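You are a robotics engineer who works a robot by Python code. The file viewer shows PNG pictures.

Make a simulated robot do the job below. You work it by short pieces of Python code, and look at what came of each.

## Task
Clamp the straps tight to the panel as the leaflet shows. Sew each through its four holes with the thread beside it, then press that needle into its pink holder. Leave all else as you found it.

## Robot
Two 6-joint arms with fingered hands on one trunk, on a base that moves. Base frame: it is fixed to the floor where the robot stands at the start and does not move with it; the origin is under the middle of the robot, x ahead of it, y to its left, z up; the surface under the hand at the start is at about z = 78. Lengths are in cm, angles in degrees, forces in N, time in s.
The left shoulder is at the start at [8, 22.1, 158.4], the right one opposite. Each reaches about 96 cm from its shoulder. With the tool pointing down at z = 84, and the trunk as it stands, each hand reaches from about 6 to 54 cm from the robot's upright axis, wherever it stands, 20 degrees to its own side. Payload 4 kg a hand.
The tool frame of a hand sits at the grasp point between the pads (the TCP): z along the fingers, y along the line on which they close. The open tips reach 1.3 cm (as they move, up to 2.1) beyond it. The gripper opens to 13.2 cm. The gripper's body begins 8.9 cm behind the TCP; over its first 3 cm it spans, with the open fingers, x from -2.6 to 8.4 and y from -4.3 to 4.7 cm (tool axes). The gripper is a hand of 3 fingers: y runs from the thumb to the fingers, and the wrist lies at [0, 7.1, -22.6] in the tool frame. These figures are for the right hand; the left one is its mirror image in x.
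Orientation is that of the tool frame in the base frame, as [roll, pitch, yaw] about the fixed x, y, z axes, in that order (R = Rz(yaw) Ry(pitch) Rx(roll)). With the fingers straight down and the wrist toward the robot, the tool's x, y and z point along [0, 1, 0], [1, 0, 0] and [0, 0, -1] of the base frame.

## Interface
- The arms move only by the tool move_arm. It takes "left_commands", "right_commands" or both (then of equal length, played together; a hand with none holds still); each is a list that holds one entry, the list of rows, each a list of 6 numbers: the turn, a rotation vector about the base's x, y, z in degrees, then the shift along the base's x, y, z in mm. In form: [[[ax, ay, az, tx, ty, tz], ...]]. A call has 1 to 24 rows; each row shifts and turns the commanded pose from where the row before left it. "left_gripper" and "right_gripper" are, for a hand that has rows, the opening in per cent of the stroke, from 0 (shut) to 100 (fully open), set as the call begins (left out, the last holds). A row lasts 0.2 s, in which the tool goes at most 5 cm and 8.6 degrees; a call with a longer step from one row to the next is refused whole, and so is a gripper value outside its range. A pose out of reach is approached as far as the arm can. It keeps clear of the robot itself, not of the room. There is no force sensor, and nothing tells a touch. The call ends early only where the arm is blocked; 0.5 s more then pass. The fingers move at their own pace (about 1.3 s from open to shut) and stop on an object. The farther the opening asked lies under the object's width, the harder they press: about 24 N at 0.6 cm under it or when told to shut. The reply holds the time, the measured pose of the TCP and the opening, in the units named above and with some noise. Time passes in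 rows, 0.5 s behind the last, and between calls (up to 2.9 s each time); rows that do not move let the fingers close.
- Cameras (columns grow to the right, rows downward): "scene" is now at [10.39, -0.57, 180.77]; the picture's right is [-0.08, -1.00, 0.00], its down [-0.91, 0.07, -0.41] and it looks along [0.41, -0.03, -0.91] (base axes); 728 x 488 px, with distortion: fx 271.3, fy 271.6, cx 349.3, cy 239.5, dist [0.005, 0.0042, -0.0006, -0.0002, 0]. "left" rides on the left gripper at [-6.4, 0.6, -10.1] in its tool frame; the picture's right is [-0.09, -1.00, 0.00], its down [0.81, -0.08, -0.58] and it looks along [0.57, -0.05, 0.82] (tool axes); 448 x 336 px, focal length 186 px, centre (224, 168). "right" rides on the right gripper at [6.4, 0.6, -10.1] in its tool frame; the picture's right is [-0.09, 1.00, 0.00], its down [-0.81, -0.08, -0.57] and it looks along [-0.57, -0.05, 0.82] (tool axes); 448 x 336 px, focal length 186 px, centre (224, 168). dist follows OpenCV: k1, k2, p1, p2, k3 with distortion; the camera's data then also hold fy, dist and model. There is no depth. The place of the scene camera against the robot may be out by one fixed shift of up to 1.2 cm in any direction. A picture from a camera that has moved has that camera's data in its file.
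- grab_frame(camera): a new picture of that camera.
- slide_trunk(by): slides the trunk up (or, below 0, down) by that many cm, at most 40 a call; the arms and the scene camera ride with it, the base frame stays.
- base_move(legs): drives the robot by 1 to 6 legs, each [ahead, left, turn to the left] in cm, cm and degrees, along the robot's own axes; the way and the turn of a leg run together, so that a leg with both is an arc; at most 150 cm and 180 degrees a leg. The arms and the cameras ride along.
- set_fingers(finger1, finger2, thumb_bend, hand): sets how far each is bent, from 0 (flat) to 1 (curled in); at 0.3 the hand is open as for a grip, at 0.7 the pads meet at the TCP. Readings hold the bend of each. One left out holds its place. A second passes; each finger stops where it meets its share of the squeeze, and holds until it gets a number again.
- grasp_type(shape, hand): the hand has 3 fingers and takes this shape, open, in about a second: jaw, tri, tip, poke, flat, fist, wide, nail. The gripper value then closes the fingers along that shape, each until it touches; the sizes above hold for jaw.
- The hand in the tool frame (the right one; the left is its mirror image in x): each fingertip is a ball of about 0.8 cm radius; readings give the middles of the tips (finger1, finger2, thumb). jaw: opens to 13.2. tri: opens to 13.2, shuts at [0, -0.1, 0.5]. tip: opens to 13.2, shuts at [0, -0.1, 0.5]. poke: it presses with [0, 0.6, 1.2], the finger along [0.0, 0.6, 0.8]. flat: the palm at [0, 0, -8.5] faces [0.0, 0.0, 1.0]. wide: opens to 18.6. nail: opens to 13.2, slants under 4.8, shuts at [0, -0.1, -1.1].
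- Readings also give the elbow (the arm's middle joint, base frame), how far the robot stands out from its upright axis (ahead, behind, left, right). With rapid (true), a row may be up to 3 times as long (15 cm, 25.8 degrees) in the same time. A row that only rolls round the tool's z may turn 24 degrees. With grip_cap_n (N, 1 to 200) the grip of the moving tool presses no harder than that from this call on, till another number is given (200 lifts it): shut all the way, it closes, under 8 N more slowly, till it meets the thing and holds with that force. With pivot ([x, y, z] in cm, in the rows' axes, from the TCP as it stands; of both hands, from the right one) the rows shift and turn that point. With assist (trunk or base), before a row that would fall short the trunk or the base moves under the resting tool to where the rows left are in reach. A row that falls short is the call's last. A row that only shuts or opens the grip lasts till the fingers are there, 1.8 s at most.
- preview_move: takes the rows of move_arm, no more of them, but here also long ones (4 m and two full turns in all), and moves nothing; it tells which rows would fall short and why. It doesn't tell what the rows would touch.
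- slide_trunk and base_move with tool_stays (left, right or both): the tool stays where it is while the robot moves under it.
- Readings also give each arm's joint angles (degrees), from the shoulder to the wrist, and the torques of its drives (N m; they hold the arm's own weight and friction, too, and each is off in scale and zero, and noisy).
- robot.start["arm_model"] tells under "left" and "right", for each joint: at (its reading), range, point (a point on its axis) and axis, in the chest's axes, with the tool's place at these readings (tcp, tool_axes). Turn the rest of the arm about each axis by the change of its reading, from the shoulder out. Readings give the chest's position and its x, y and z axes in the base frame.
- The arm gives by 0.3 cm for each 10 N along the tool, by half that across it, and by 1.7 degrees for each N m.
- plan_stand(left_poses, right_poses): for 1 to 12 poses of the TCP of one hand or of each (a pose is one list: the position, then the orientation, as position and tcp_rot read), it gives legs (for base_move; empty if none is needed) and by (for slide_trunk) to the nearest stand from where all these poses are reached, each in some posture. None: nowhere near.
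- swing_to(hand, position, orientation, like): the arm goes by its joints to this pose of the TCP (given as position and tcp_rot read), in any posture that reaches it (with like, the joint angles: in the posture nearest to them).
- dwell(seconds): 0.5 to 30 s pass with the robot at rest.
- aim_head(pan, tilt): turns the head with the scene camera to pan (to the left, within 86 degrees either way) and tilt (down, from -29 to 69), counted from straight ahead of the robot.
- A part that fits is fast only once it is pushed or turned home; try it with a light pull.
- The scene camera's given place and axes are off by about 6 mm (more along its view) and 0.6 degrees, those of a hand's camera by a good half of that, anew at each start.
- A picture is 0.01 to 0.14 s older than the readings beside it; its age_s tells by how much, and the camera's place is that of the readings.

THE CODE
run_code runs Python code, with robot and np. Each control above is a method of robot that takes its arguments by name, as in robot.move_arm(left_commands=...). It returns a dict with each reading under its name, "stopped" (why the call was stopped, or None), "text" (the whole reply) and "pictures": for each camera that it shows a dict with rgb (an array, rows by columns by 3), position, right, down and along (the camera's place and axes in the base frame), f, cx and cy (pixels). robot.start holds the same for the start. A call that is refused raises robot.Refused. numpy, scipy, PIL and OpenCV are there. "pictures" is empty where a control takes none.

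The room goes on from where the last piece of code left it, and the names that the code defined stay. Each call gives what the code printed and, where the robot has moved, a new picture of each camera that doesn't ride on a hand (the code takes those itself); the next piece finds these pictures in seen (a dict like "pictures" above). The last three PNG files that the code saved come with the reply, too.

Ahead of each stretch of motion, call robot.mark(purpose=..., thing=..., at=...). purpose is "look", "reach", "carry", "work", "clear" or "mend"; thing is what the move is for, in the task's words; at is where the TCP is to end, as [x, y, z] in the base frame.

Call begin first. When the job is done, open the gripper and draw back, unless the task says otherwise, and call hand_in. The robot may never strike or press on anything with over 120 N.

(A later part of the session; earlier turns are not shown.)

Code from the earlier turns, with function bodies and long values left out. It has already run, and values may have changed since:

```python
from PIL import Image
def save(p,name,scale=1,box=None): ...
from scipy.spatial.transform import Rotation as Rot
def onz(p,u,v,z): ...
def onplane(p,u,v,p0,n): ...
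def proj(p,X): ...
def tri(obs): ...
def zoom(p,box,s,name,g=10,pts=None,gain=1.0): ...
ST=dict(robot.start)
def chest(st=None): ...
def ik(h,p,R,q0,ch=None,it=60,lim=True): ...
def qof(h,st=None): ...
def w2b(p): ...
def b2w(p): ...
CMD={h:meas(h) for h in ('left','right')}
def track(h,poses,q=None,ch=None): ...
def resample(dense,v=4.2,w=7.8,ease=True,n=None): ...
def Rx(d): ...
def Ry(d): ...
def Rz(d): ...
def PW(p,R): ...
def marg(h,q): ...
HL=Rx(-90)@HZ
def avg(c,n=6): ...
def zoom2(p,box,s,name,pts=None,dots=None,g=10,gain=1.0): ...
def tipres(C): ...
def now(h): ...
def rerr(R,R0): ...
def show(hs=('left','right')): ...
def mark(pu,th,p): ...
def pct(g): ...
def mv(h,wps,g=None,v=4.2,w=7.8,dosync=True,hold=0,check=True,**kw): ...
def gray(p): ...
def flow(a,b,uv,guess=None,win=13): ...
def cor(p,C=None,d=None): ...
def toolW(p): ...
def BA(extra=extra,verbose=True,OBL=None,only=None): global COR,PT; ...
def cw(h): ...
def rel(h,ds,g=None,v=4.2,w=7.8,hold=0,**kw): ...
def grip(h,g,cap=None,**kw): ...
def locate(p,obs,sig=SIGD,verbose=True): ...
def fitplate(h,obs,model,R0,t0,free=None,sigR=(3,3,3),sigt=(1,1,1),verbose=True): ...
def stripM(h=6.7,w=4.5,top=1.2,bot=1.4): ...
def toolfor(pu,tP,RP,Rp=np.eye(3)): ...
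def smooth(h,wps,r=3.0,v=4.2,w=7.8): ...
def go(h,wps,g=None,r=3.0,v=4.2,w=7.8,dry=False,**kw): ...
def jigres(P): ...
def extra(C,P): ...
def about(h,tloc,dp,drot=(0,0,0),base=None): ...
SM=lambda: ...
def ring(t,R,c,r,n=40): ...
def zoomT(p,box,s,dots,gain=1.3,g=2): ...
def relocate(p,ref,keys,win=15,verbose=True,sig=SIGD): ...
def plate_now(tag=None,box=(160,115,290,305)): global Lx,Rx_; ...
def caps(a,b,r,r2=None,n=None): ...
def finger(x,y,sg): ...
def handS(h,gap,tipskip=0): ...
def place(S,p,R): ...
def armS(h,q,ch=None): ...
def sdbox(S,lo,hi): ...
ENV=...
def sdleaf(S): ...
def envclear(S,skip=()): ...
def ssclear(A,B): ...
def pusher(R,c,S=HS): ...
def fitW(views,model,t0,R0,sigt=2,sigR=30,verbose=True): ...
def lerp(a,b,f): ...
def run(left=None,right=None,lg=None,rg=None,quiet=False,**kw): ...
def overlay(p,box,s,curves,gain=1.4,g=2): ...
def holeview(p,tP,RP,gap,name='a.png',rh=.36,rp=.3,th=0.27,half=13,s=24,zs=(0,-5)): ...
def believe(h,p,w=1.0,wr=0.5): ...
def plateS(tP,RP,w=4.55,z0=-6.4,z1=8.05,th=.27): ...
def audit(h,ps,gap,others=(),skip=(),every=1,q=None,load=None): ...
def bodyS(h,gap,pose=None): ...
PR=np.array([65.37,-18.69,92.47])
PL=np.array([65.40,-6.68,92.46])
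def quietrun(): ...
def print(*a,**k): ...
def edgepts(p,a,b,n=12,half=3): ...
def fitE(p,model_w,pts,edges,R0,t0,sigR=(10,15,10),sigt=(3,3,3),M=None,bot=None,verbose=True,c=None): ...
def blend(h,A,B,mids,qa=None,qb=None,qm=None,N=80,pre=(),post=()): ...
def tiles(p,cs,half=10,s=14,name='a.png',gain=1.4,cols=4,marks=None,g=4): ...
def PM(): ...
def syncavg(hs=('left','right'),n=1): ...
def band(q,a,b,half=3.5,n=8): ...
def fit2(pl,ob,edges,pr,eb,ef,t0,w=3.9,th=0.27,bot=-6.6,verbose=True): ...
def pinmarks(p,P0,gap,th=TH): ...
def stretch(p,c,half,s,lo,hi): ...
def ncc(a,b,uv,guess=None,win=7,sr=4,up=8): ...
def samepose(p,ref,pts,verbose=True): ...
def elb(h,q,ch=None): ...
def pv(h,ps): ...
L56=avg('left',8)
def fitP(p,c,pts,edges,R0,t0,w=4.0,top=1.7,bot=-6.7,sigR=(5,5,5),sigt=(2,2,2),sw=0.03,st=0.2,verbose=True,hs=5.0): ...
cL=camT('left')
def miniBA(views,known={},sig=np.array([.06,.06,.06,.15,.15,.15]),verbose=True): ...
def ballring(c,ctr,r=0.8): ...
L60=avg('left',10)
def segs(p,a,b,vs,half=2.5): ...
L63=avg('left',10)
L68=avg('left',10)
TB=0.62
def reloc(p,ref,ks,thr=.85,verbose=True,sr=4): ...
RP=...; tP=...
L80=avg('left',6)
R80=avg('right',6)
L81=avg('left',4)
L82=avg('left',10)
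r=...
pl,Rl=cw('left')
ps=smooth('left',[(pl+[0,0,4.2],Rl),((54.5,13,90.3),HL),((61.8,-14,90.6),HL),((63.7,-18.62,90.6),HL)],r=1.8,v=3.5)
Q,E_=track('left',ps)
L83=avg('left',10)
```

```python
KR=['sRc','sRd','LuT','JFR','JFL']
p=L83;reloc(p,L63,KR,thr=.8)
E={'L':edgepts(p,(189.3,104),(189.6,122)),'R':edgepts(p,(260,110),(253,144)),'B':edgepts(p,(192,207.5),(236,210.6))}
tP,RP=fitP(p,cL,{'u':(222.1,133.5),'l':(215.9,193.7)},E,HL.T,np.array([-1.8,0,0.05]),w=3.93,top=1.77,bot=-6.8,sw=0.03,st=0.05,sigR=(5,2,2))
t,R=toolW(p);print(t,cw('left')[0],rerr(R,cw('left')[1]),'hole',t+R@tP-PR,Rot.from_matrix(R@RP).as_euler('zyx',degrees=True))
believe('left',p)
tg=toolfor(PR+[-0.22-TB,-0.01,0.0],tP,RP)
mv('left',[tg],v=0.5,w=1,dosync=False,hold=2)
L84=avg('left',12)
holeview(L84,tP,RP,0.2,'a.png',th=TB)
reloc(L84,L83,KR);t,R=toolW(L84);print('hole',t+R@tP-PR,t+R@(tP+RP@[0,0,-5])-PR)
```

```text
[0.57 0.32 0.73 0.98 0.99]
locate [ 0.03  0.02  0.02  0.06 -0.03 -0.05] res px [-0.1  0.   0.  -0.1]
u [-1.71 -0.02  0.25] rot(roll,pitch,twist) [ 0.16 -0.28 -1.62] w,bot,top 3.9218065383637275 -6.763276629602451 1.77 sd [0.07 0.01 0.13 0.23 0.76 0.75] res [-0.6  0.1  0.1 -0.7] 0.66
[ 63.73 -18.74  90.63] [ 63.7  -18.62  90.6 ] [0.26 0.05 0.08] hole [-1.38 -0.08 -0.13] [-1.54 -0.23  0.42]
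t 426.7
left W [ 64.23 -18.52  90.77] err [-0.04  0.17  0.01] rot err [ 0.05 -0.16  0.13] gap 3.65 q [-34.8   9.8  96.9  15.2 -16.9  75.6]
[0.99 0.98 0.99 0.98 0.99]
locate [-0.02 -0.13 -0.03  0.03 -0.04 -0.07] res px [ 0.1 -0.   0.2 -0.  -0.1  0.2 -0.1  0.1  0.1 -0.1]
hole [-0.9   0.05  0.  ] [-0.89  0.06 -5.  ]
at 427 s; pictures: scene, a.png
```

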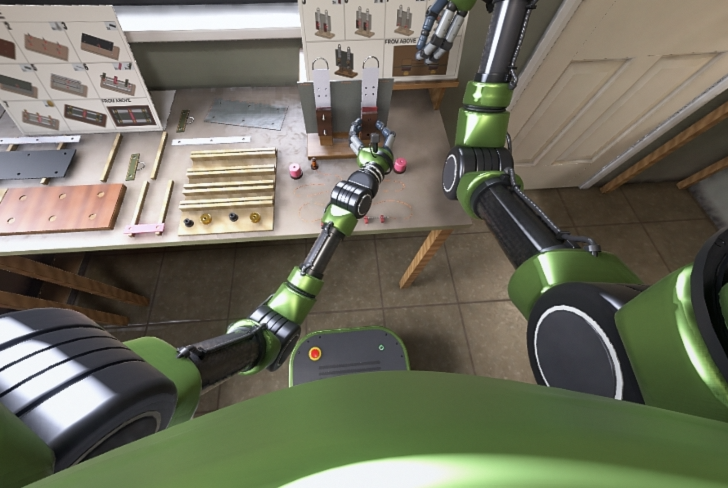

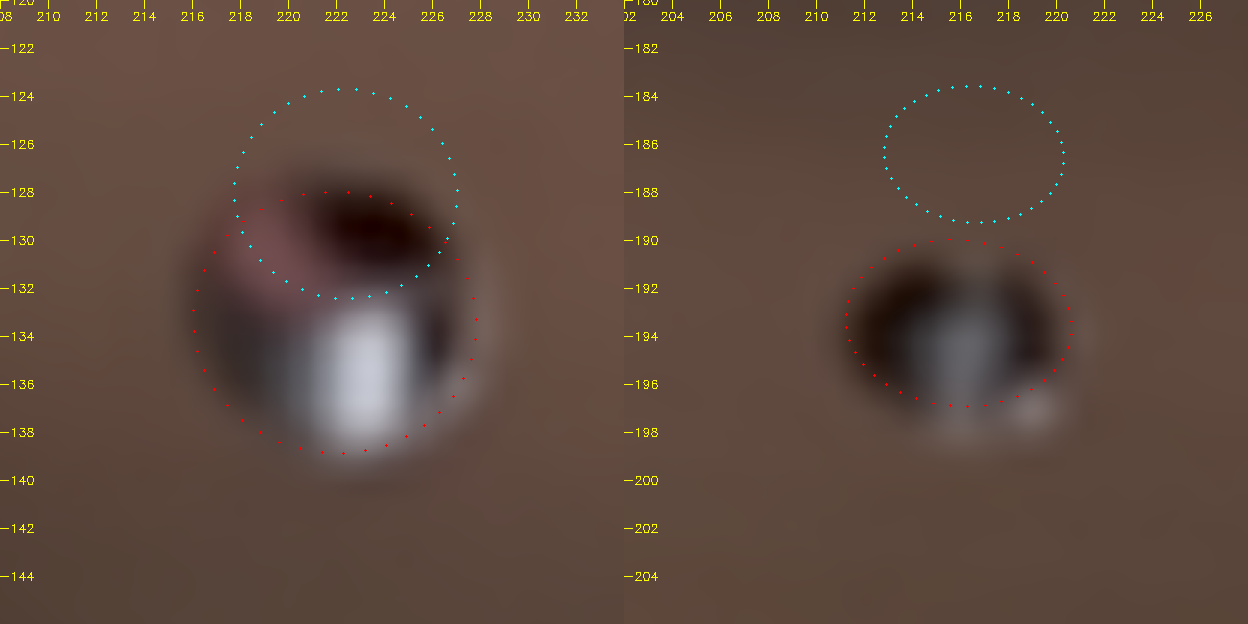

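```python
pl,Rl=cw('left')
run(left=[PW(pl+d,Rl) for d in ([0.02,-0.095,0.0],[0.15,-0.095,0.0],[0.4,-0.095,0.0],[0.7,-0.095,0.0])])
L85=avg('left',8)
holeview(L85,tP,RP,-0.45,'a.png',th=TB);
```

```text
t 431.0
left W [ 64.9  -18.66  90.72] err [-0.07  0.13 -0.04] rot err [-0.01 -0.07  0.15] gap 3.64 q [-34.4  10.7  95.7  16.6 -16.7  74.2]
at 431 s; pictures: scene, a.png
```

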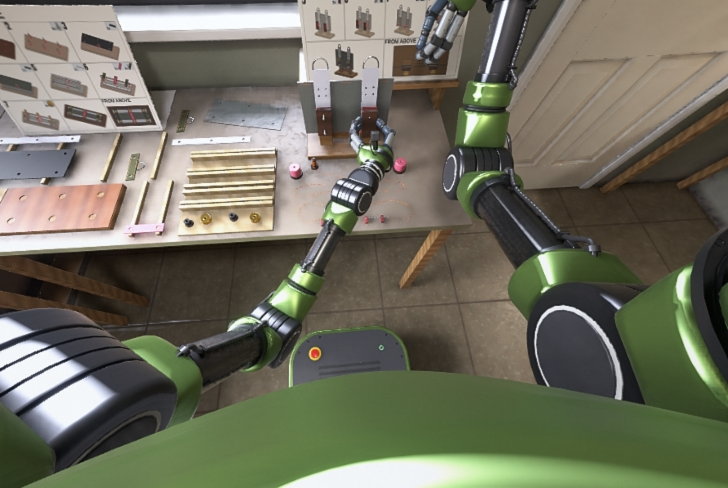

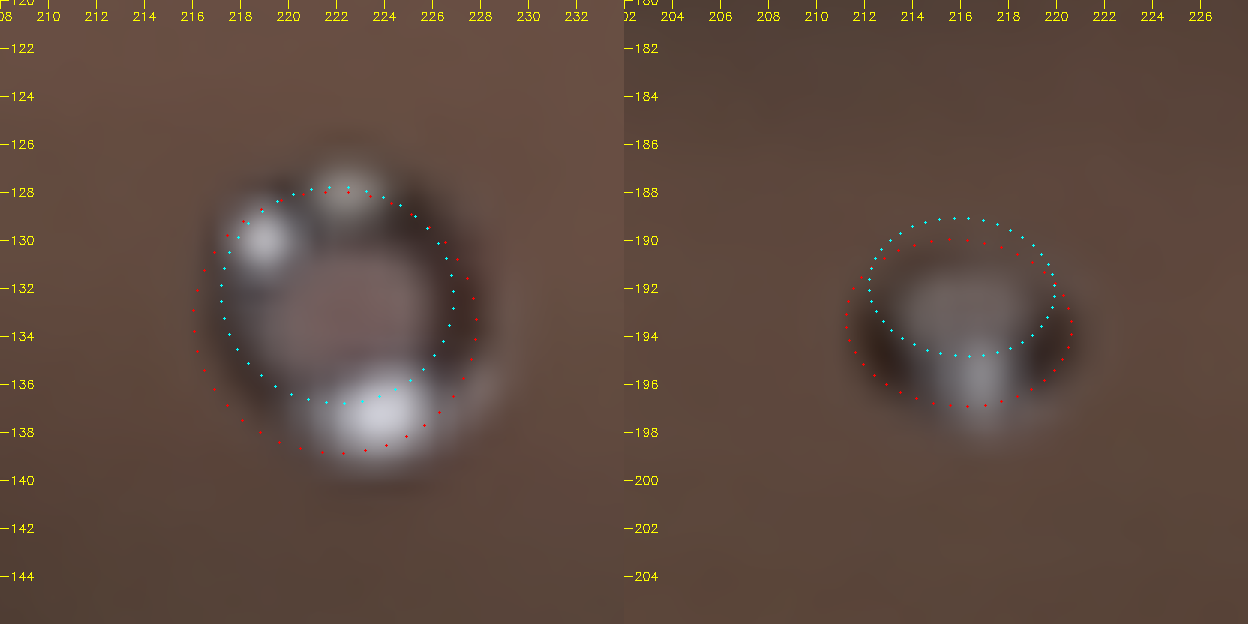

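```python
rel('left',[(1.72,0,0)],v=0.45)
L86=avg('left',6);save(L86,'a.png',2);R86=avg('right',8);zoom(R86,(195,50,255,200),7,'b.png',gain=1.4);
zoom(L68,(170,220,448,310),4.5,'c.png',gain=1.8);
```

```text
t 435.3
left W [ 66.57 -18.66  90.76] err [-0.12  0.13  0.  ] rot err [-0.   -0.12  0.01] gap 3.77 q [-33.2  12.8  92.9  21.5 -16.4  69.4]
at 436 s; pictures: scene, a.png, b.png, c.png
```

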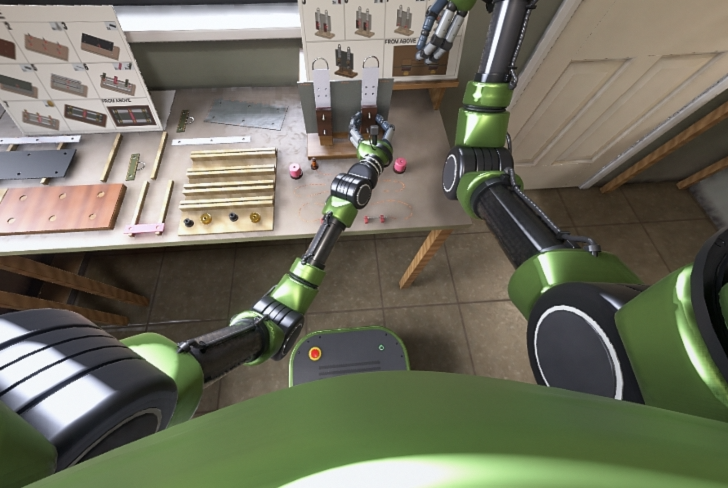

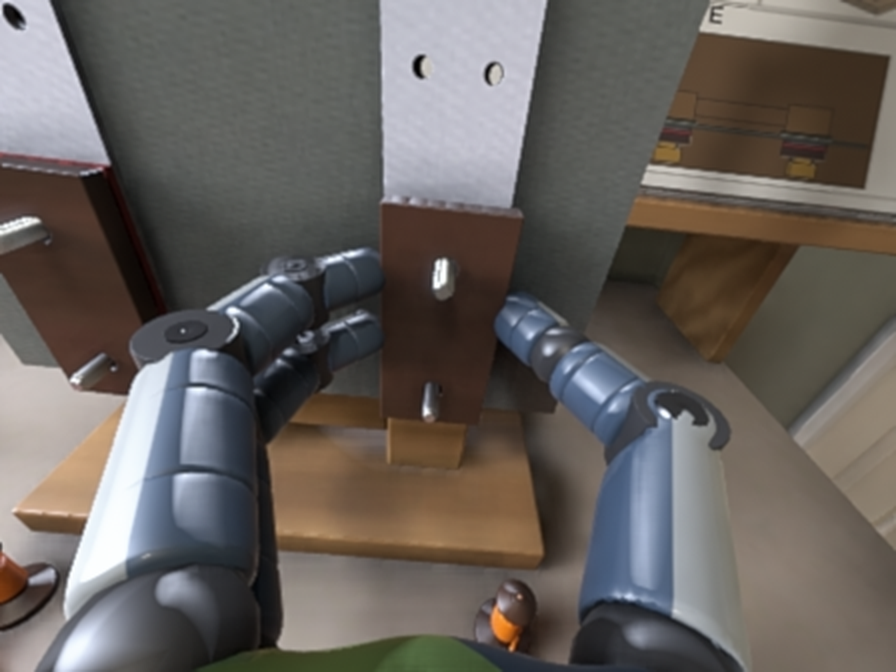

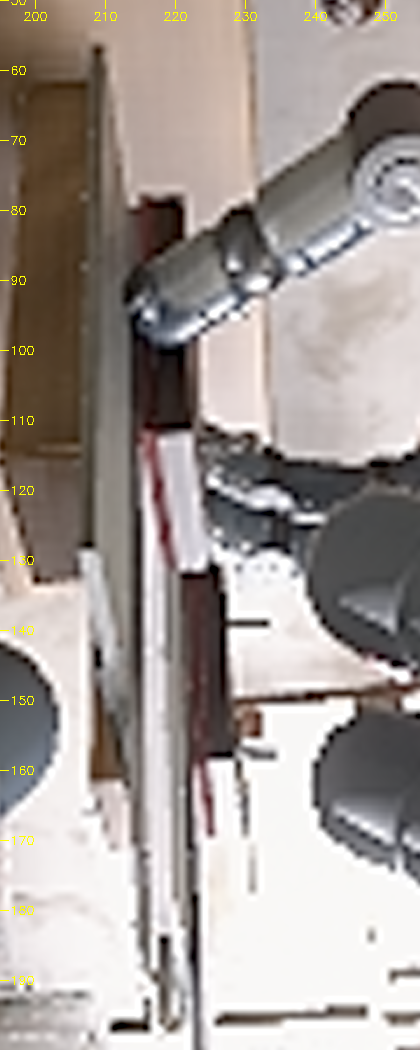

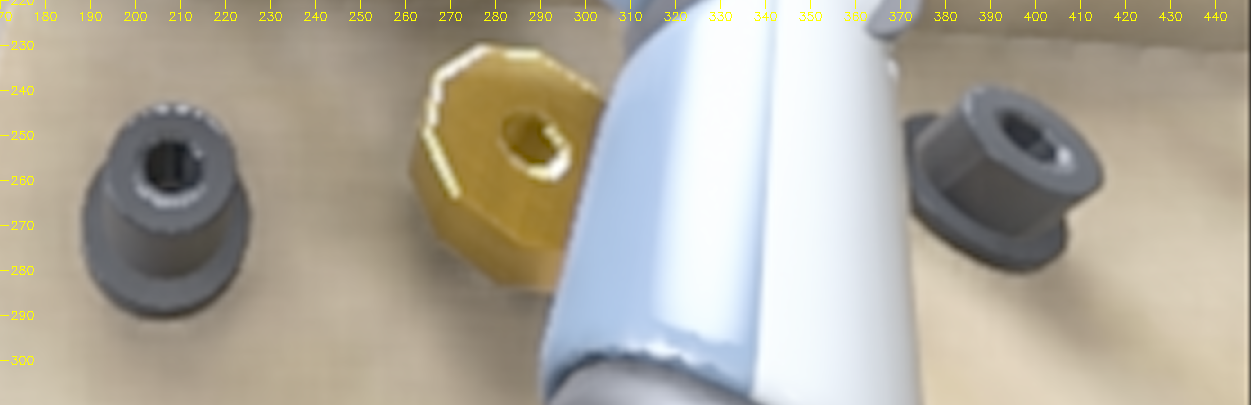

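```python
c0=b2w(chest()[0]);RD=Ry(90)@HL
def sweep(h,pos,R0,q0,ch,step=10,lim=4):
    out={}
    for sg in (1,-1):
        q=np.array(q0,float);th=0;mx=0
        while abs(th)<330:
            q2,e=ik(h,*PW(pos,Rx(th+sg*step)@R0),q,ch,lim=False)
            if e>.1 or marg(h,q2)<lim or np.abs(q2-q).max()>45: break
            mx=max(mx,np.abs(q2-q).max());q=q2;th+=sg*step
        out[sg]=(th,q.round(0).tolist(),round(mx))
    return out
for dz in (0,8,14,20):
    ch=(w2b(c0+[0,0,dz]),chest()[1]);print('dz',dz)
    for pos in ((44.4,31.2,80.2),(45.5,19.5,80.2),(44.6,13.4,80.2),(45,20,87)):
        for yaw in (0,):
            q,e=ik('left',*PW(pos,Rz(yaw)@RD),(20,20,100,0,-100,90),ch,lim=False,it=200);print('  pick',pos,yaw,q.round(0),round(e,2),elb('left',q,ch))
    for pos in ((64.5,-6.7,87.46),(64.5,-18.7,87.46),(64.5,-6.7,92.46),(64.5,-18.7,92.46)):
        q,e=ik('left',*PW(pos,HL),(-25,0,100,40,-20,50),ch,lim=False,it=200);print('  jig',pos,q.round(0),round(e,2), sweep('left',pos,HL,q,ch) if pos[2]>90 else '')
```

```text
dz 0
  pick (44.4, 31.2, 80.2) 0 [  32.   21.  102.   50. -135.   90.] 0.0 [ 21.2  31.4 -33.7]
  pick (45.5, 19.5, 80.2) 0 [  18.   15.  111.   51. -128.  103.] 0.01 [ 19.7  26.6 -35.2]
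  pick (44.6, 13.4, 80.2) 0 [  11.   12.  115.   50. -124.  109.] 0.0 [ 18.2  24.5 -35.9]
  pick (45, 20, 87) 0 [  19.   21.  116.   59. -135.  114.] 0.0 [ 22.9  28.  -33.7]
  jig (64.5, -6.7, 87.46) [-19.   2. 101.  62. -25.  30.] 0.0 
  jig (64.5, -18.7, 87.46) [-34.  10.  91.  35. -13.  56.] 0.0 
  jig (64.5, -6.7, 92.46) [-19.   3. 107.  49. -30.  45.] 0.0 {1: (280, [-26.0, 5.0, 94.0, -156.0, -34.0, -44.0], 11), -1: (-40, [-21.0, 3.0, 100.0, 135.0, -16.0, -8.0], 29)}
  jig (64.5, -18.7, 92.46) [-34.  11.  98.  22. -20.  69.] 0.0 {1: (300, [-37.0, 13.0, 85.0, -156.0, -29.0, -66.0], 8), -1: (-20, [-34.0, 11.0, 94.0, 67.0, -5.0, 40.0], 34)}
dz 8
  pick (44.4, 31.2, 80.2) 0 [  32.   16.   94.   42. -127.   78.] 0.0 [ 19.   30.  -34.9]
  pick (45.5, 19.5, 80.2) 0 [  18.   10.  103.   44. -120.   91.] 0.0 [ 16.9  25.6 -36.2]
  pick (44.6, 13.4, 80.2) 0 [  11.    7.  107.   44. -115.   98.] 0.0 [ 15.   23.8 -36.8]
  pick (45, 20, 87) 0 [  19.   14.  110.   50. -128.  100.] 0.0 [ 18.9  26.5 -35.5]
  jig (64.5, -6.7, 87.46) [-19.   2.  87.  92. -22.  -2.] 0.01 
  jig (64.5, -18.7, 87.46) [-34.  10.  77. 111.  -8. -21.] 0.0 
  jig (64.5, -6.7, 92.46) [-19.   2.  96.  72. -23.  19.] 0.01 {1: (270, [-28.0, 7.0, 78.0, -154.0, -52.0, -35.0], 18), -1: (-40, [-21.0, 3.0, 87.0, 154.0, -28.0, -29.0], 23)}
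  jig (64.5, -18.7, 92.46) [-34.  10.  86.  52.  -9.  39.] 0.0 {1: (290, [-38.0, 16.0, 67.0, -157.0, -49.0, -54.0], 26), -1: (0, [-34.0, 10.0, 86.0, 52.0, -9.0, 39.0], 0)}
dz 14
  pick (44.4, 31.2, 80.2) 0 [  32.   15.   86.   38. -119.   71.] 0.0 [ 18.2  29.5 -35.2]
  pick (45.5, 19.5, 80.2) 0 [  18.    8.   95.   41. -112.   84.] 0.0 [ 15.8  25.3 -36.5]
  pick (44.6, 13.4, 80.2) 0 [  11.    5.  100.   42. -108.   91.] 0.0 [ 13.8  23.6 -37. ]
  pick (45, 20, 87) 0 [  19.   10.  104.   45. -121.   92.] 0.0 [ 16.8  25.8 -36.2]
  jig (64.5, -6.7, 87.46) [-19.   4.  74. 116. -25. -28.] 0.0 
  jig (64.5, -18.7, 87.46) [-34.  13.  63. 152. -16. -63.] 0.0 
  jig (64.5, -6.7, 92.46) [-19.   2.  85.  96. -22.  -7.] 0.0 {1: (270, [-28.0, 10.0, 63.0, -157.0, -62.0, -29.0], 22), -1: (-30, [-20.0, 4.0, 77.0, 149.0, -32.0, -34.0], 21)}
  jig (64.5, -18.7, 92.46) [-34.  11.  75. 122.  -9. -32.] 0.0 {1: (0, [-34.0, 11.0, 75.0, 122.0, -9.0, -32.0], 0), -1: (-10, [-34.0, 11.0, 72.0, 153.0, -15.0, -55.0], 31)}
dz 20
  pick (44.4, 31.2, 80.2) 0 [  32.   15.   76.   35. -111.   64.] 0.0 [ 18.3  29.5 -35.2]
  pick (45.5, 19.5, 80.2) 0 [  18.    8.   85.   39. -105.   77.] 0.0 [ 15.6  25.2 -36.6]
  pick (44.6, 13.4, 80.2) 0 [  11.    4.   90.   40. -101.   84.] 0.0 [ 13.5  23.5 -37.1]
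  pick (45, 20, 87) 0 [  19.    8.   97.   41. -114.   84.] 0.0 [ 15.6  25.3 -36.5]
  jig (64.5, -6.7, 87.46) [-19.   9.  58. 134. -32. -49.] 0.0 
  jig (64.5, -18.7, 87.46) [-34.  20.  42. 165. -29. -77.] 0.0 
  jig (64.5, -6.7, 92.46) [-19.   5.  72. 120. -26. -32.] 0.0 {1: (270, [-28.0, 17.0, 41.0, -159.0, -76.0, -24.0], 24), -1: (-30, [-20.0, 8.0, 62.0, 156.0, -43.0, -42.0], 15)}
  jig (64.5, -18.7, 92.46) [-34.  14.  60. 155. -18. -66.] 0.0 {1: (10, [-34.0, 13.0, 63.0, 137.0, -10.0, -56.0], 18), -1: (0, [-34.0, 14.0, 60.0, 155.0, -18.0, -66.0], 0)}
at 436 s; pictures: none, as the robot has not moved
```

```python
for dz in (0,6,12):
    ch=(w2b(c0+[0,0,dz]),chest()[1]);print('dz',dz)
    for yaw in (45,70,90,110,130):
        s=''
        for pos in ((44.4,31.2,80.2),(44.4,31.2,84),(45.5,19.5,80.2),(44.6,13.4,80.2),(44.6,13.4,84)):
            q,e=ik('left',*PW(pos,Rz(yaw)@RD),(20,20,100,20,-100,90-yaw*0),ch,lim=False,it=200);s+=str(q.round(0).astype(int).tolist())
        print(' ',yaw,s)
```

```text
dz 0
  45 [34, 13, 113, 43, -111, 122][34, 17, 116, 44, -115, 127][18, 8, 121, 37, -105, 133][9, 4, 125, 32, -101, 140][9, 8, 128, 33, -107, 144]
  70 [32, 10, 118, 31, -99, 140][32, 13, 121, 32, -105, 144][15, 5, 125, 22, -95, 153][5, 2, 128, 16, -93, 160][5, 6, 131, 17, -99, 162]
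  90 [29, 8, 121, 19, -92, 157][29, 11, 124, 19, -98, 159][11, 3, 126, 8, -90, 171][1, 1, 129, 1, -90, 179][1, 5, 132, 1, -97, 179]
  110 [25, 7, 122, 4, -89, 175][25, 10, 125, 4, -96, 176][7, 3, 126, -8, -90, 189][-3, 1, 128, -14, -92, 197][-3, 5, 131, -14, -99, 195]
  130 [22, 7, 122, -11, -90, 194][22, 10, 125, -11, -96, 192][3, 5, 125, -22, -95, 207][-7, 3, 126, -28, -98, 214][-7, 7, 129, -28, -104, 211]
dz 6
  45 [34, 10, 107, 41, -104, 115][34, 12, 111, 42, -108, 119][18, 3, 115, 35, -96, 127][9, 0, 119, 32, -93, 134][9, 3, 123, 32, -98, 138]
  70 [32, 6, 112, 31, -91, 135][32, 8, 116, 31, -96, 139][15, 0, 119, 22, -85, 149][5, -3, 122, 16, -82, 157][5, 0, 126, 16, -89, 159]
  90 [29, 3, 115, 19, -83, 154][29, 6, 119, 19, -89, 156][11, -1, 120, 8, -80, 169][1, -4, 123, 1, -79, 178][1, -1, 127, 1, -86, 179]
  110 [25, 2, 116, 4, -79, 174][25, 5, 120, 4, -85, 175][7, -1, 120, -8, -80, 191][-3, -3, 122, -14, -81, 200][-3, 0, 126, -14, -88, 198]
  130 [22, 2, 116, -11, -80, 196][22, 5, 120, -11, -86, 194][3, 0, 119, -22, -85, 211][-7, -1, 120, -27, -89, 219][-7, 2, 124, -27, -95, 216]
dz 12
  45 [34, 7, 100, 39, -96, 109][34, 9, 105, 40, -101, 113][18, 1, 107, 35, -88, 122][9, -3, 111, 32, -84, 129][9, -1, 116, 32, -89, 132]
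  70 [32, 3, 105, 31, -82, 130][32, 4, 110, 31, -88, 133][15, -3, 111, 23, -75, 145][5, -6, 114, 17, -72, 154][5, -4, 119, 17, -79, 156]
  90 [29, 1, 108, 20, -73, 150][29, 2, 112, 19, -79, 153][11, -4, 113, 8, -69, 168][1, -7, 115, 1, -69, 178][1, -5, 120, 1, -75, 178]
  110 [25, -1, 109, 4, -69, 174][25, 1, 114, 4, -75, 174][7, -4, 113, -8, -69, 192][-3, -6, 115, -15, -71, 202][-3, -4, 120, -14, -78, 201]
  130 [22, 0, 109, -12, -70, 198][22, 1, 113, -11, -76, 196][3, -3, 111, -23, -75, 215][-7, -4, 113, -28, -80, 224][-7, -2, 117, -27, -85, 221]
at 436 s; pictures: none, as the robot has not moved
```

```python
zoom(L60,(130,180,440,240),4,'a.png',gain=1.2)
for uv in ((160,198.5),(280,204),(400,211)): print(onz(cor(L60),*uv,80.45))
for p_,uv in ((L56,(170,233.3)),(L56,(280,240))): print(onz(cor(p_),*uv,80.45))
PT['c2']=np.array([45.48,19.49,80.3]);PT['n1']=np.array([45.03,26.56,80.18]);PT['n2']=np.array([44.57,13.44,80.22])
ENV['rails']=((48.3,8.6,78),(69,34,80.45));ENV.pop('nuts',None)
for k in ('c1','c2'): ENV[k]=(tuple(PT[k][:2]-.8)+(78,),tuple(PT[k][:2]+.8)+(80.3,))
for k in ('n1','n2'): ENV[k]=(tuple(PT[k][:2]-1.3)+(78,),tuple(PT[k][:2]+1.3)+(80.2,))
pl,Rl=cw('left')
Rc=Rz(38)@RD
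Gc=np.r_[PT['c2'][:2],80.17]-Rc[:,1]*0.27
A=(pl+[-4.6,0.3,0.1],Rl);B=(Gc+[-0.4,0,3.6],Ry(-6)@Rc)
qa,_=ik('left',*PW(*A),qof('left'));qb,_=ik('left',*PW(*B),(18,8,121,37,-105,133))
d=blend('left',A,B,[(.3,(55,-6,90.5)),(.65,(47,11,88.5))],qa=qa,qb=qb,pre=[(pl,Rl)])
ps=resample(d,w=8.3);Q,E_=track('left',ps);print(len(ps),[elb('left',q).tolist() for q in Q][::2])
audit('left',ps,3,every=2,others=[bodyS('right',2.4)])
audit('left',[PW(Gc+[0,0,z],Rc) for z in (2,1,0)],1.55,q=qb,skip=('c2','rack','table'))
```

```text
[48.24 28.16 80.45]
[48.54 19.8  80.45]
[48.72 10.52 80.45]
[48.45 28.51 80.45]
[48.39 17.62 80.45]
14 [[16.2, 16.3, -36.1], [12.2, 18.9, -37.2], [9.9, 20.8, -37.5], [8.3, 21.9, -37.6], [8.2, 22.2, -37.6], [11.0, 23.1, -37.4], [14.8, 24.9, -36.8]]
[ 64.6 -18.7  90.8] [-34.  11.  95.  18. -17.  74.]  env 0.9 stackR [14.9] 
[ 59.6 -14.3  90.8] [-34.   3. 111.   4. -31.  95.]  env 4.8 pinRu [14.3] 
[55.7 -7.4 90.6] [-29.  -1. 125.   7. -50. 105.]  env 8.5 bobL [17.9] 
[52.  -0.1 90.1] [-18.  -4. 135.  16. -66. 110.]  env 9.2 holdL [24.0] 
[48.6  7.2 89.3] [ -4.  -4. 141.  28. -81. 114.]  env 6.6 rails [31.2] 
[46.  14.1 87.4] [ 11.   0. 138.  38. -97. 120.]  env 5.2 n2 [31.2] 
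[45.3 18.4 84.6] [  18.    7.  129.   42. -106.  128.]  env 3.0 c2 [31.2] 
[45.2 19.3 83.8] [  19.    8.  126.   42. -108.  129.]  env 2.5 c2 [31.2] 
[45.6 19.3 82.2] [  18.   11.  121.   40. -110.  131.]  env 1.3 rails [] 
[45.6 19.3 81.2] [  18.   10.  120.   40. -109.  130.]  env 0.8 rails [] 
[45.6 19.3 80.2] [  18.    9.  119.   40. -108.  129.]  env 0.2 rails []
at 436 s; pictures: a.png
```

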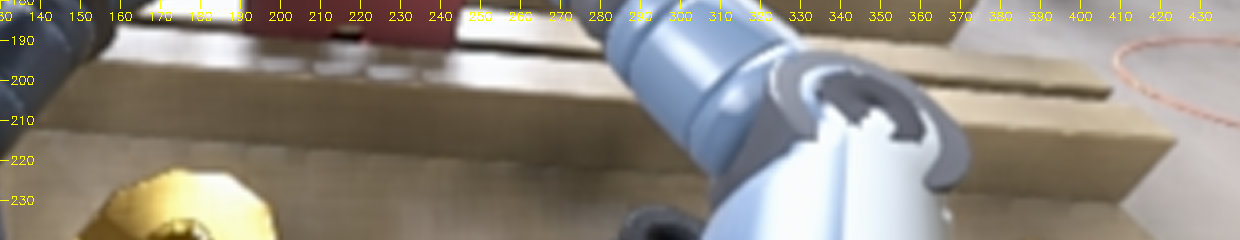

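```python
mark('clear','second brown plate',A[0])
run(left=[CMD['left']]*2+ps[:2],lg=pct(4.9),quiet=True)
L87=avg('left',6);save(L87,'c.png',2)
mark('reach','first black cap',Gc)
run(left=ps[2:]+[ps[-1]],lg=pct(1.7))
L88=avg('left',10);save(L88,'b.png',2)
zoom2(L88,(170,100,290,200),9,'a.png',pts=[PT['c2']],gain=1.8);print(ST['left_fingertips'])
```

```text
t 441.6
left W [45.23 19.41 83.87] err [-0.02  0.13  0.1 ] rot err [ 0.21 -0.17 -0.04] gap 1.72 q [  19.6    7.7  127.4   42.3 -108.5  129.3]
[[-1.16, 1.58, 0.45], [1.24, 1.56, 0.55], [-0.02, -1.82, 0.42]]
at 442 s; pictures: scene, c.png, b.png, a.png
```

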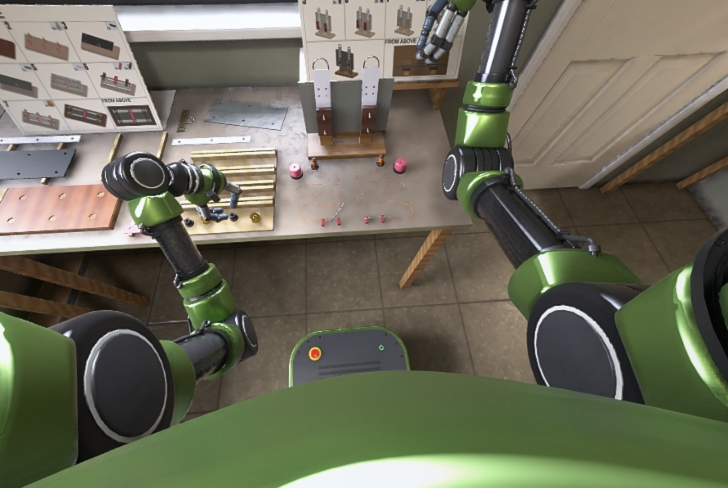

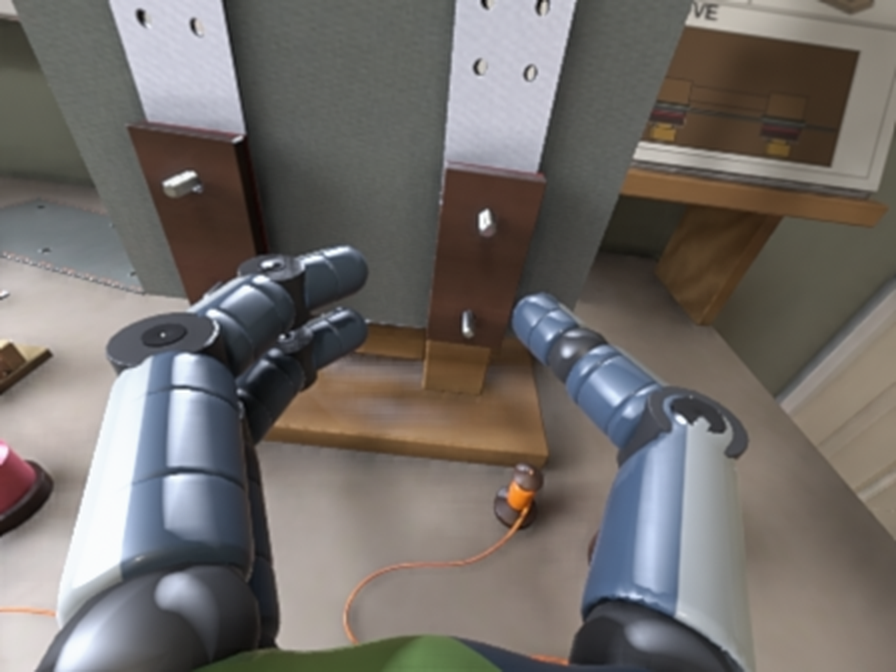

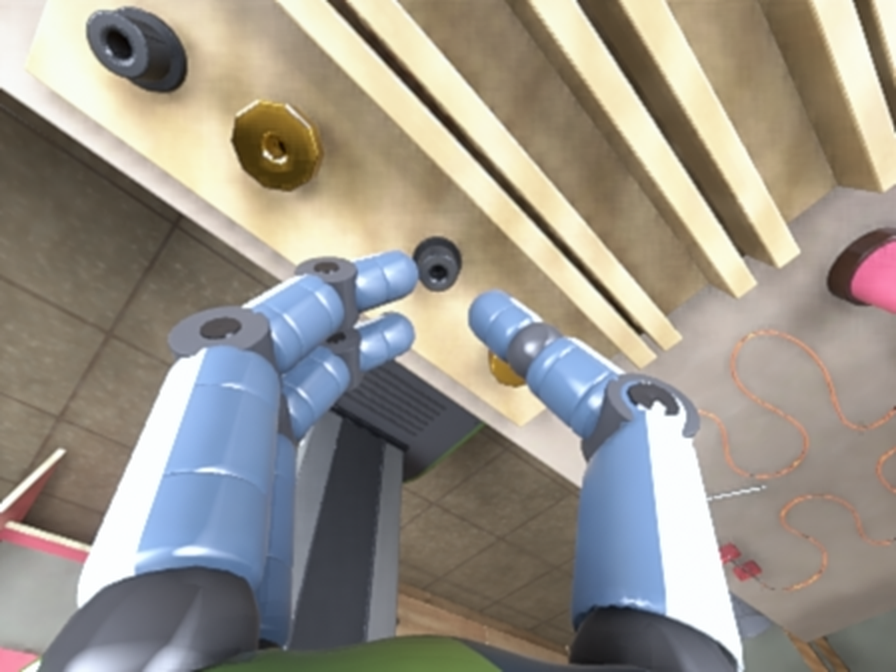

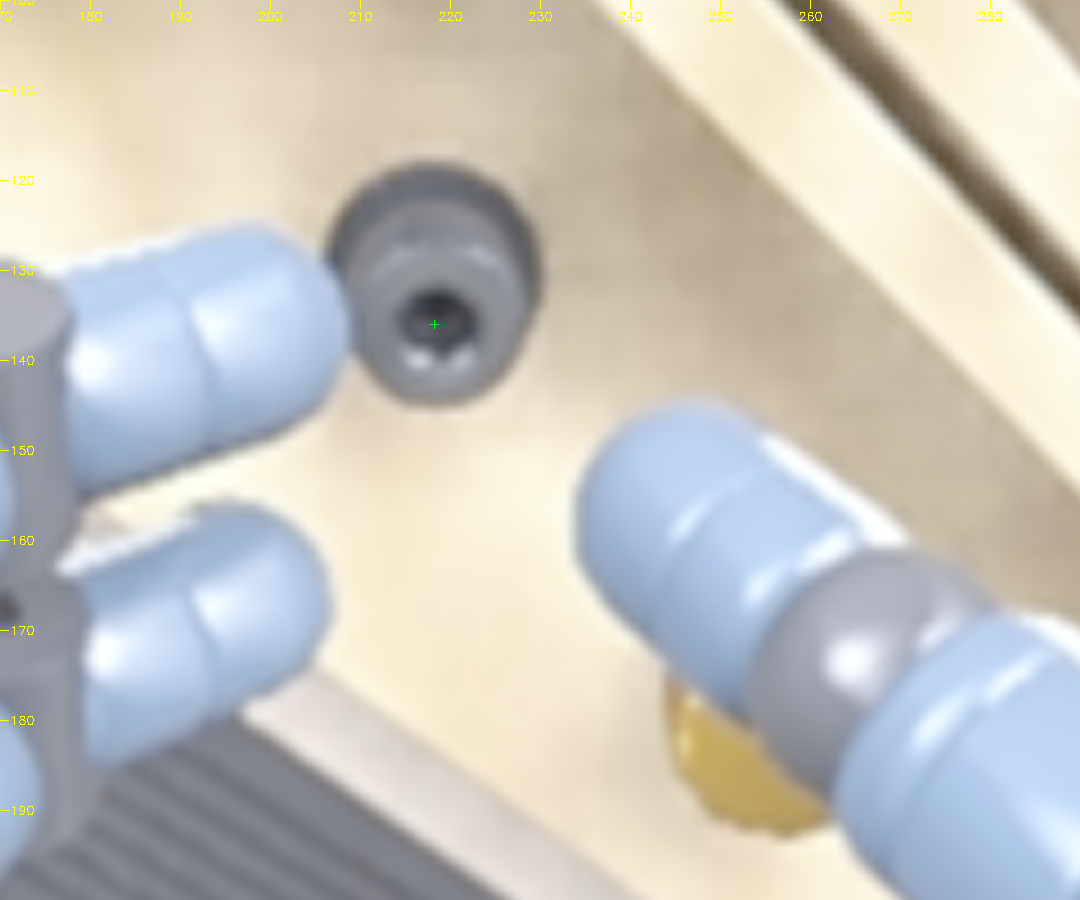

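```python
locate(L88,{'c2':(218.6,136.2),'n1':(137.5,73.0)})
print(tri([(cor(L88),59.3,22),(cor(L68),207.8,257.3)]));PT['c1']=tri([(cor(L88),59.3,22),(cor(L68),207.8,257.3)])[0]
believe('left',L88)
Gc=np.r_[PT['c2'][:2],80.17]-Rc[:,1]*0.2
mv('left',[(Gc+[0,0,1.6],Rc),(Gc,Rc)],v=1.0,w=3,dosync=False)
L89=avg('left',6);zoom(L89,(170,110,290,210),6,'a.png',gain=1.8)
r=grip('left',0,cap=8);show(['left'])
L90=avg('left',6);zoom(L90,(170,110,290,210),6,'b.png',gain=1.8);
```

```text
locate [-0.05  0.02  0.01  0.04  0.02  0.13] res px [ 0.3 -0.4 -0.4  0.4]
(array([44.4 , 31.17, 80.26]), [[-0.1, -0.1], [0.1, 0.1]])
t 446.1
left W [45.81 19.37 80.19] err [0.21 0.04 0.02] rot err [0.14 0.01 0.08] gap 1.75 q [  18.     8.5  120.2   39.6 -108.1  128.8]
t 447.3 gap 0.74 [[-1.17, 0.94, 0.62], [1.19, 1.21, 0.59], [0.05, -1.53, 0.35]] [0.69, 0.68, 0.67]
left W [45.77 19.41 80.24] err [0.16 0.08 0.07] rot err [ 0.14 -0.01  0.12] gap 0.74 q [  18.1    8.5  120.3   39.6 -108.2  128.8]
at 447 s; pictures: scene, a.png, b.png
```

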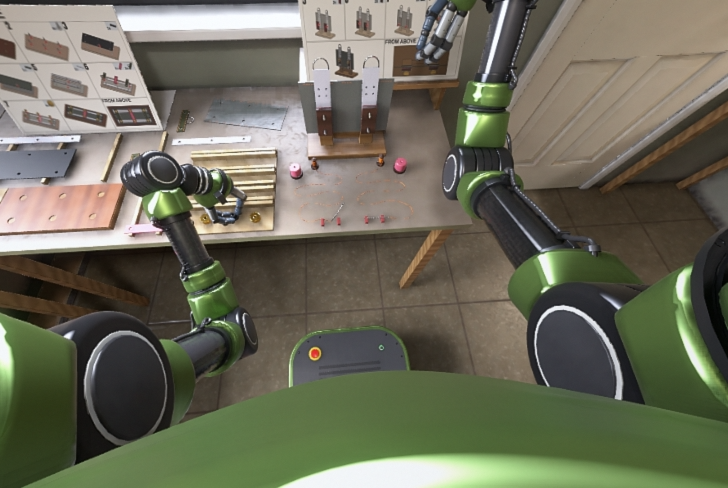

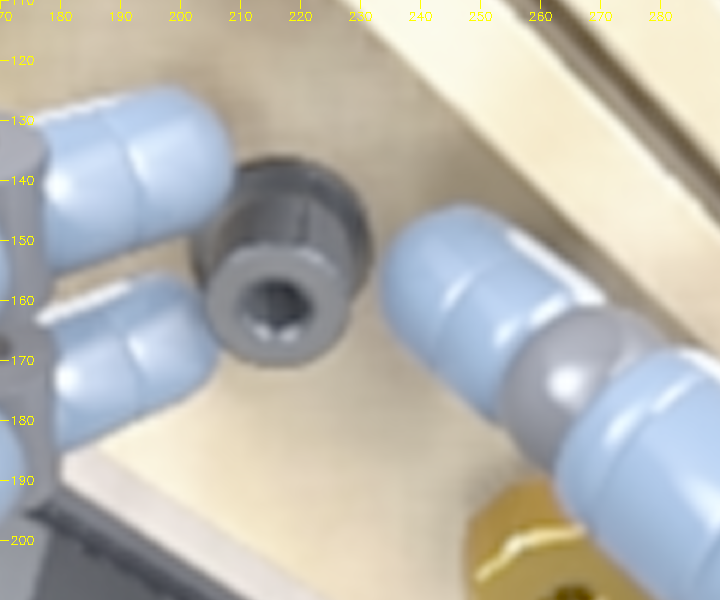

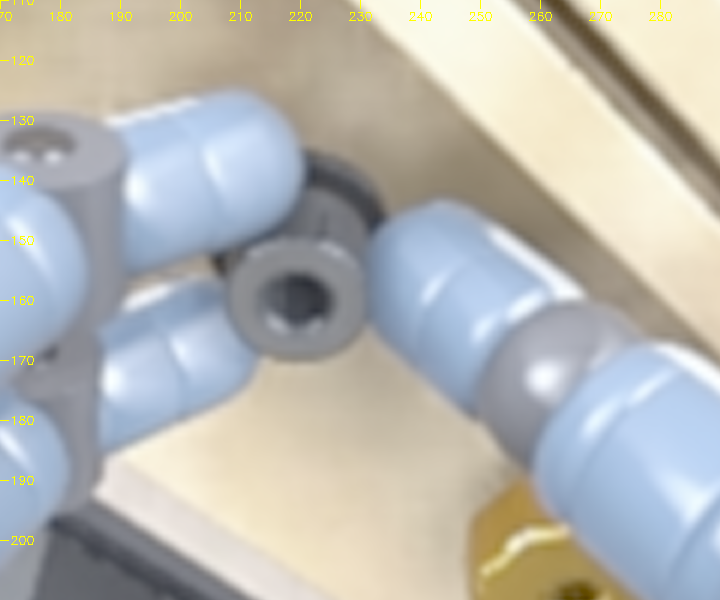

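```python
del ENV['c2']
def carry_small(B,mids,qb_seed):
    pl,Rl=cw('left');A=(pl+[0,0,2.2],Rl)
    qa,_=ik('left',*PW(*A),qof('left'));qb,_=ik('left',*PW(*B),qb_seed)
    B0=(B[0]-[1.5,0,0],B[1])
    d=blend('left',A,B0,mids,qa=qa,qb=qb,pre=[(pl,Rl)],post=[B])
    ps=resample(d,w=8.0,v=3.5);Q,E_=track('left',ps);print(len(ps),'margin',min(marg('left',q) for q in Q),'j3',Q[:,2].max(),[elb('left',q).tolist() for q in Q][::3])
    return ps
B=(np.array([62.8,-6.68,87.46]),HL)
ps=carry_small(B,[(.3,(48.5,14,86.8)),(.7,(55.5,1,88))],(-19,2,101,62,-25,30))
audit('left',ps,0.8,every=2)
mark('carry','first black cap',(65.3,-6.68,87.46))
run(left=ps+[ps[-1]]*2)
L91=avg('left',10);save(L91,'b.png',2.5)
zoom2(L91,(180,100,270,190),11,'a.png',pts=[PL+[0,0,-5]],gain=1.8);
```

```text
15 margin 5.042035378671557 j3 132.7345149929594 [[17.1, 25.6, -36.2], [14.5, 24.7, -36.8], [10.1, 23.0, -37.5], [6.0, 22.2, -37.6], [7.3, 22.2, -37.7]]
[45.6 19.3 81.9] [  18.   10.  120.   40. -110.  131.]  env 1.4 rails [] 
[46.5 17.7 84.3] [  18.    8.  126.   46. -107.  122.]  env 2.9 rails [] 
[47.8 15.3 86.2] [  17.    4.  131.   51. -101.  110.]  env 4.1 rails [] 
[49.8 11.5 87.5] [ 13.  -1. 133.  53. -91.  96.]  env 4.9 rails [] 
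[52.5  6.3 88. ] [  5.  -6. 131.  54. -75.  81.]  env 5.5 rails [] 
[55.7  0.6 88. ] [ -5.  -8. 124.  54. -55.  64.]  env 4.8 holdL [] 
[59.3 -4.3 87.7] [-16.  -6. 113.  56. -35.  45.]  env 3.9 bobL [] 
[62.8 -6.7 87.5] [-20.  -0. 103.  60. -25.  32.]  env 1.5 pinLl [] 
t 451.1
left W [62.9  -6.67 87.36] err [ 0.1   0.01 -0.1 ] rot err [-0.04 -0.12 -0.03] gap 0.75 q [-19.6  -1.  103.9  61.1 -24.4  31.3]
at 451 s; pictures: scene, b.png, a.png
```

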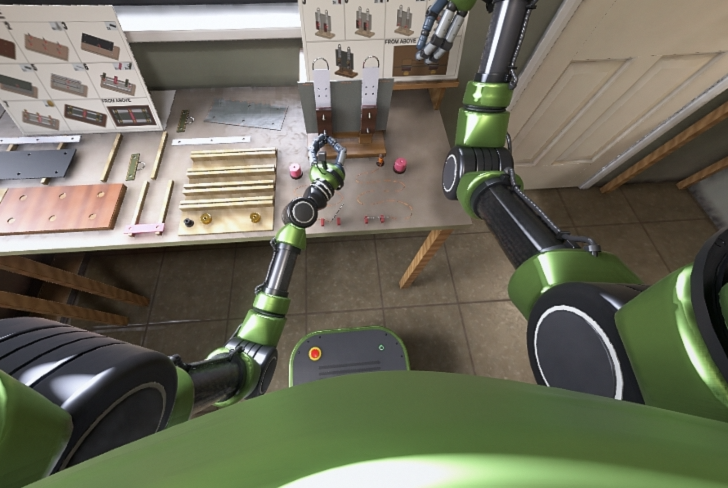

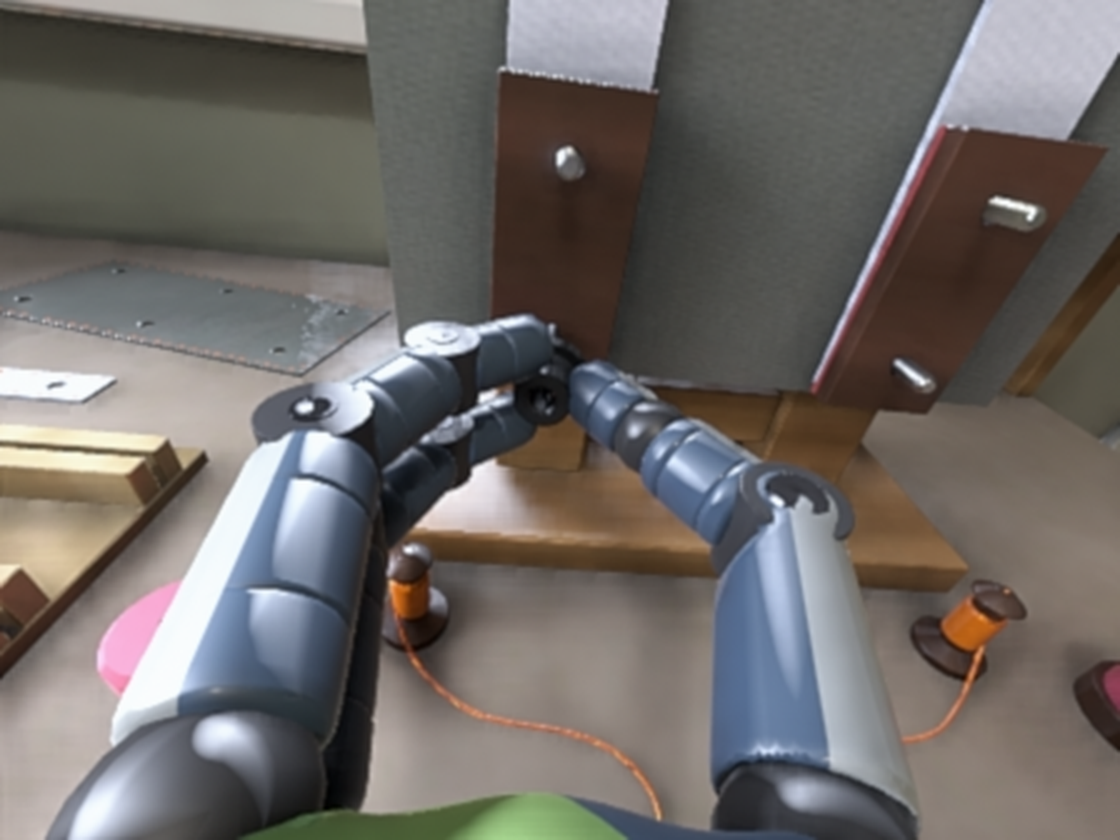

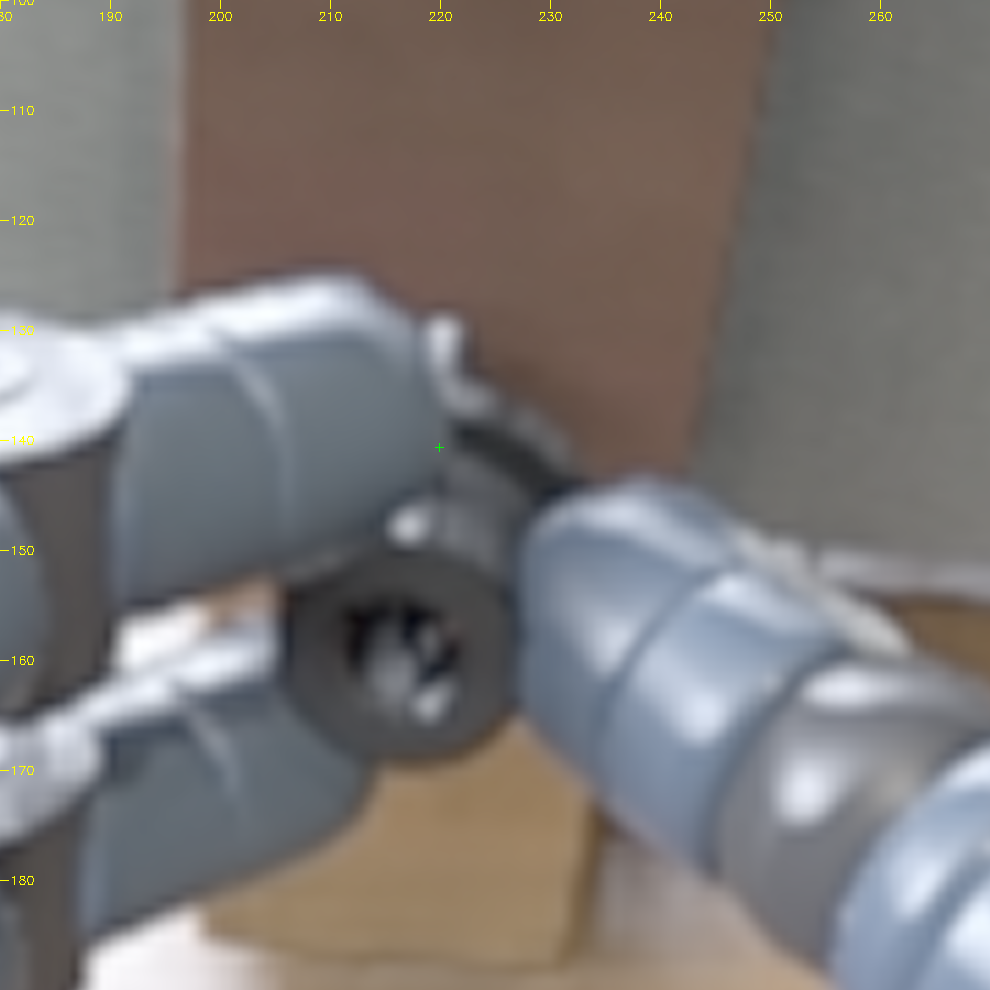

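```python
print(ST['left_fingertips'])
def axR(a):
    a=np.array(a,float);a/=np.linalg.norm(a);b=np.cross(a,[1,0,0.]);b/=np.linalg.norm(b);return np.array([a,b,np.cross(a,b)]).T
def capcurves(c,t,a,circ=((0,.75),(0,.42),(1.42,1.04),(1.68,1.04),(1.42,.75))):
    R=axR(a);cols=[(255,0,0),(255,255,0),(0,255,0),(0,255,255),(255,0,255)]
    return [(proj(c,ring(t,R,(x,0,0),r,60)),col) for (x,r),col in zip(circ,cols)]
t0=onplane(cL,219.3,160,[0,0,-0.08],np.array([0,0,1.]));t1=onplane(cL,216.7,159.7,[0,0,-0.08],np.array([0,0,1.]));print(t0,t1)
im=np.hstack([overlay(L90,(200,125,240,175),16,capcurves(cL,t0,(0,0,1)),gain=2,g=10),overlay(L91,(200,125,240,175),16,capcurves(cL,t1,(0,-0.08,1)),gain=2.2,g=10)])
Image.fromarray(im).save('a.png')
c=cor(L91);ks=['LuT','RuT','RlT','JFR'];cs=[proj(c,PT[k]) for k in ks];print(np.round(cs,1))
tiles(L91,cs,half=10,s=16,marks=[(proj(c,ring(PT[k],np.eye(3),(0,0,0),.3)),(0,255,255)) for k in ks[:3]]+[(cs,(0,255,0))],name='b.png',gain=1.2);
```

```text
[[-1.14, 0.89, 0.55], [1.19, 1.0, 0.47], [0.02, -1.21, 0.24]]
[ 0.   -0.   -0.08] [-0.    0.17 -0.08]
[[227.   66.5]
 [413.3  86.8]
 [370.4 153.5]
 [387.6 227.4]]
at 451 s; pictures: a.png, b.png
```

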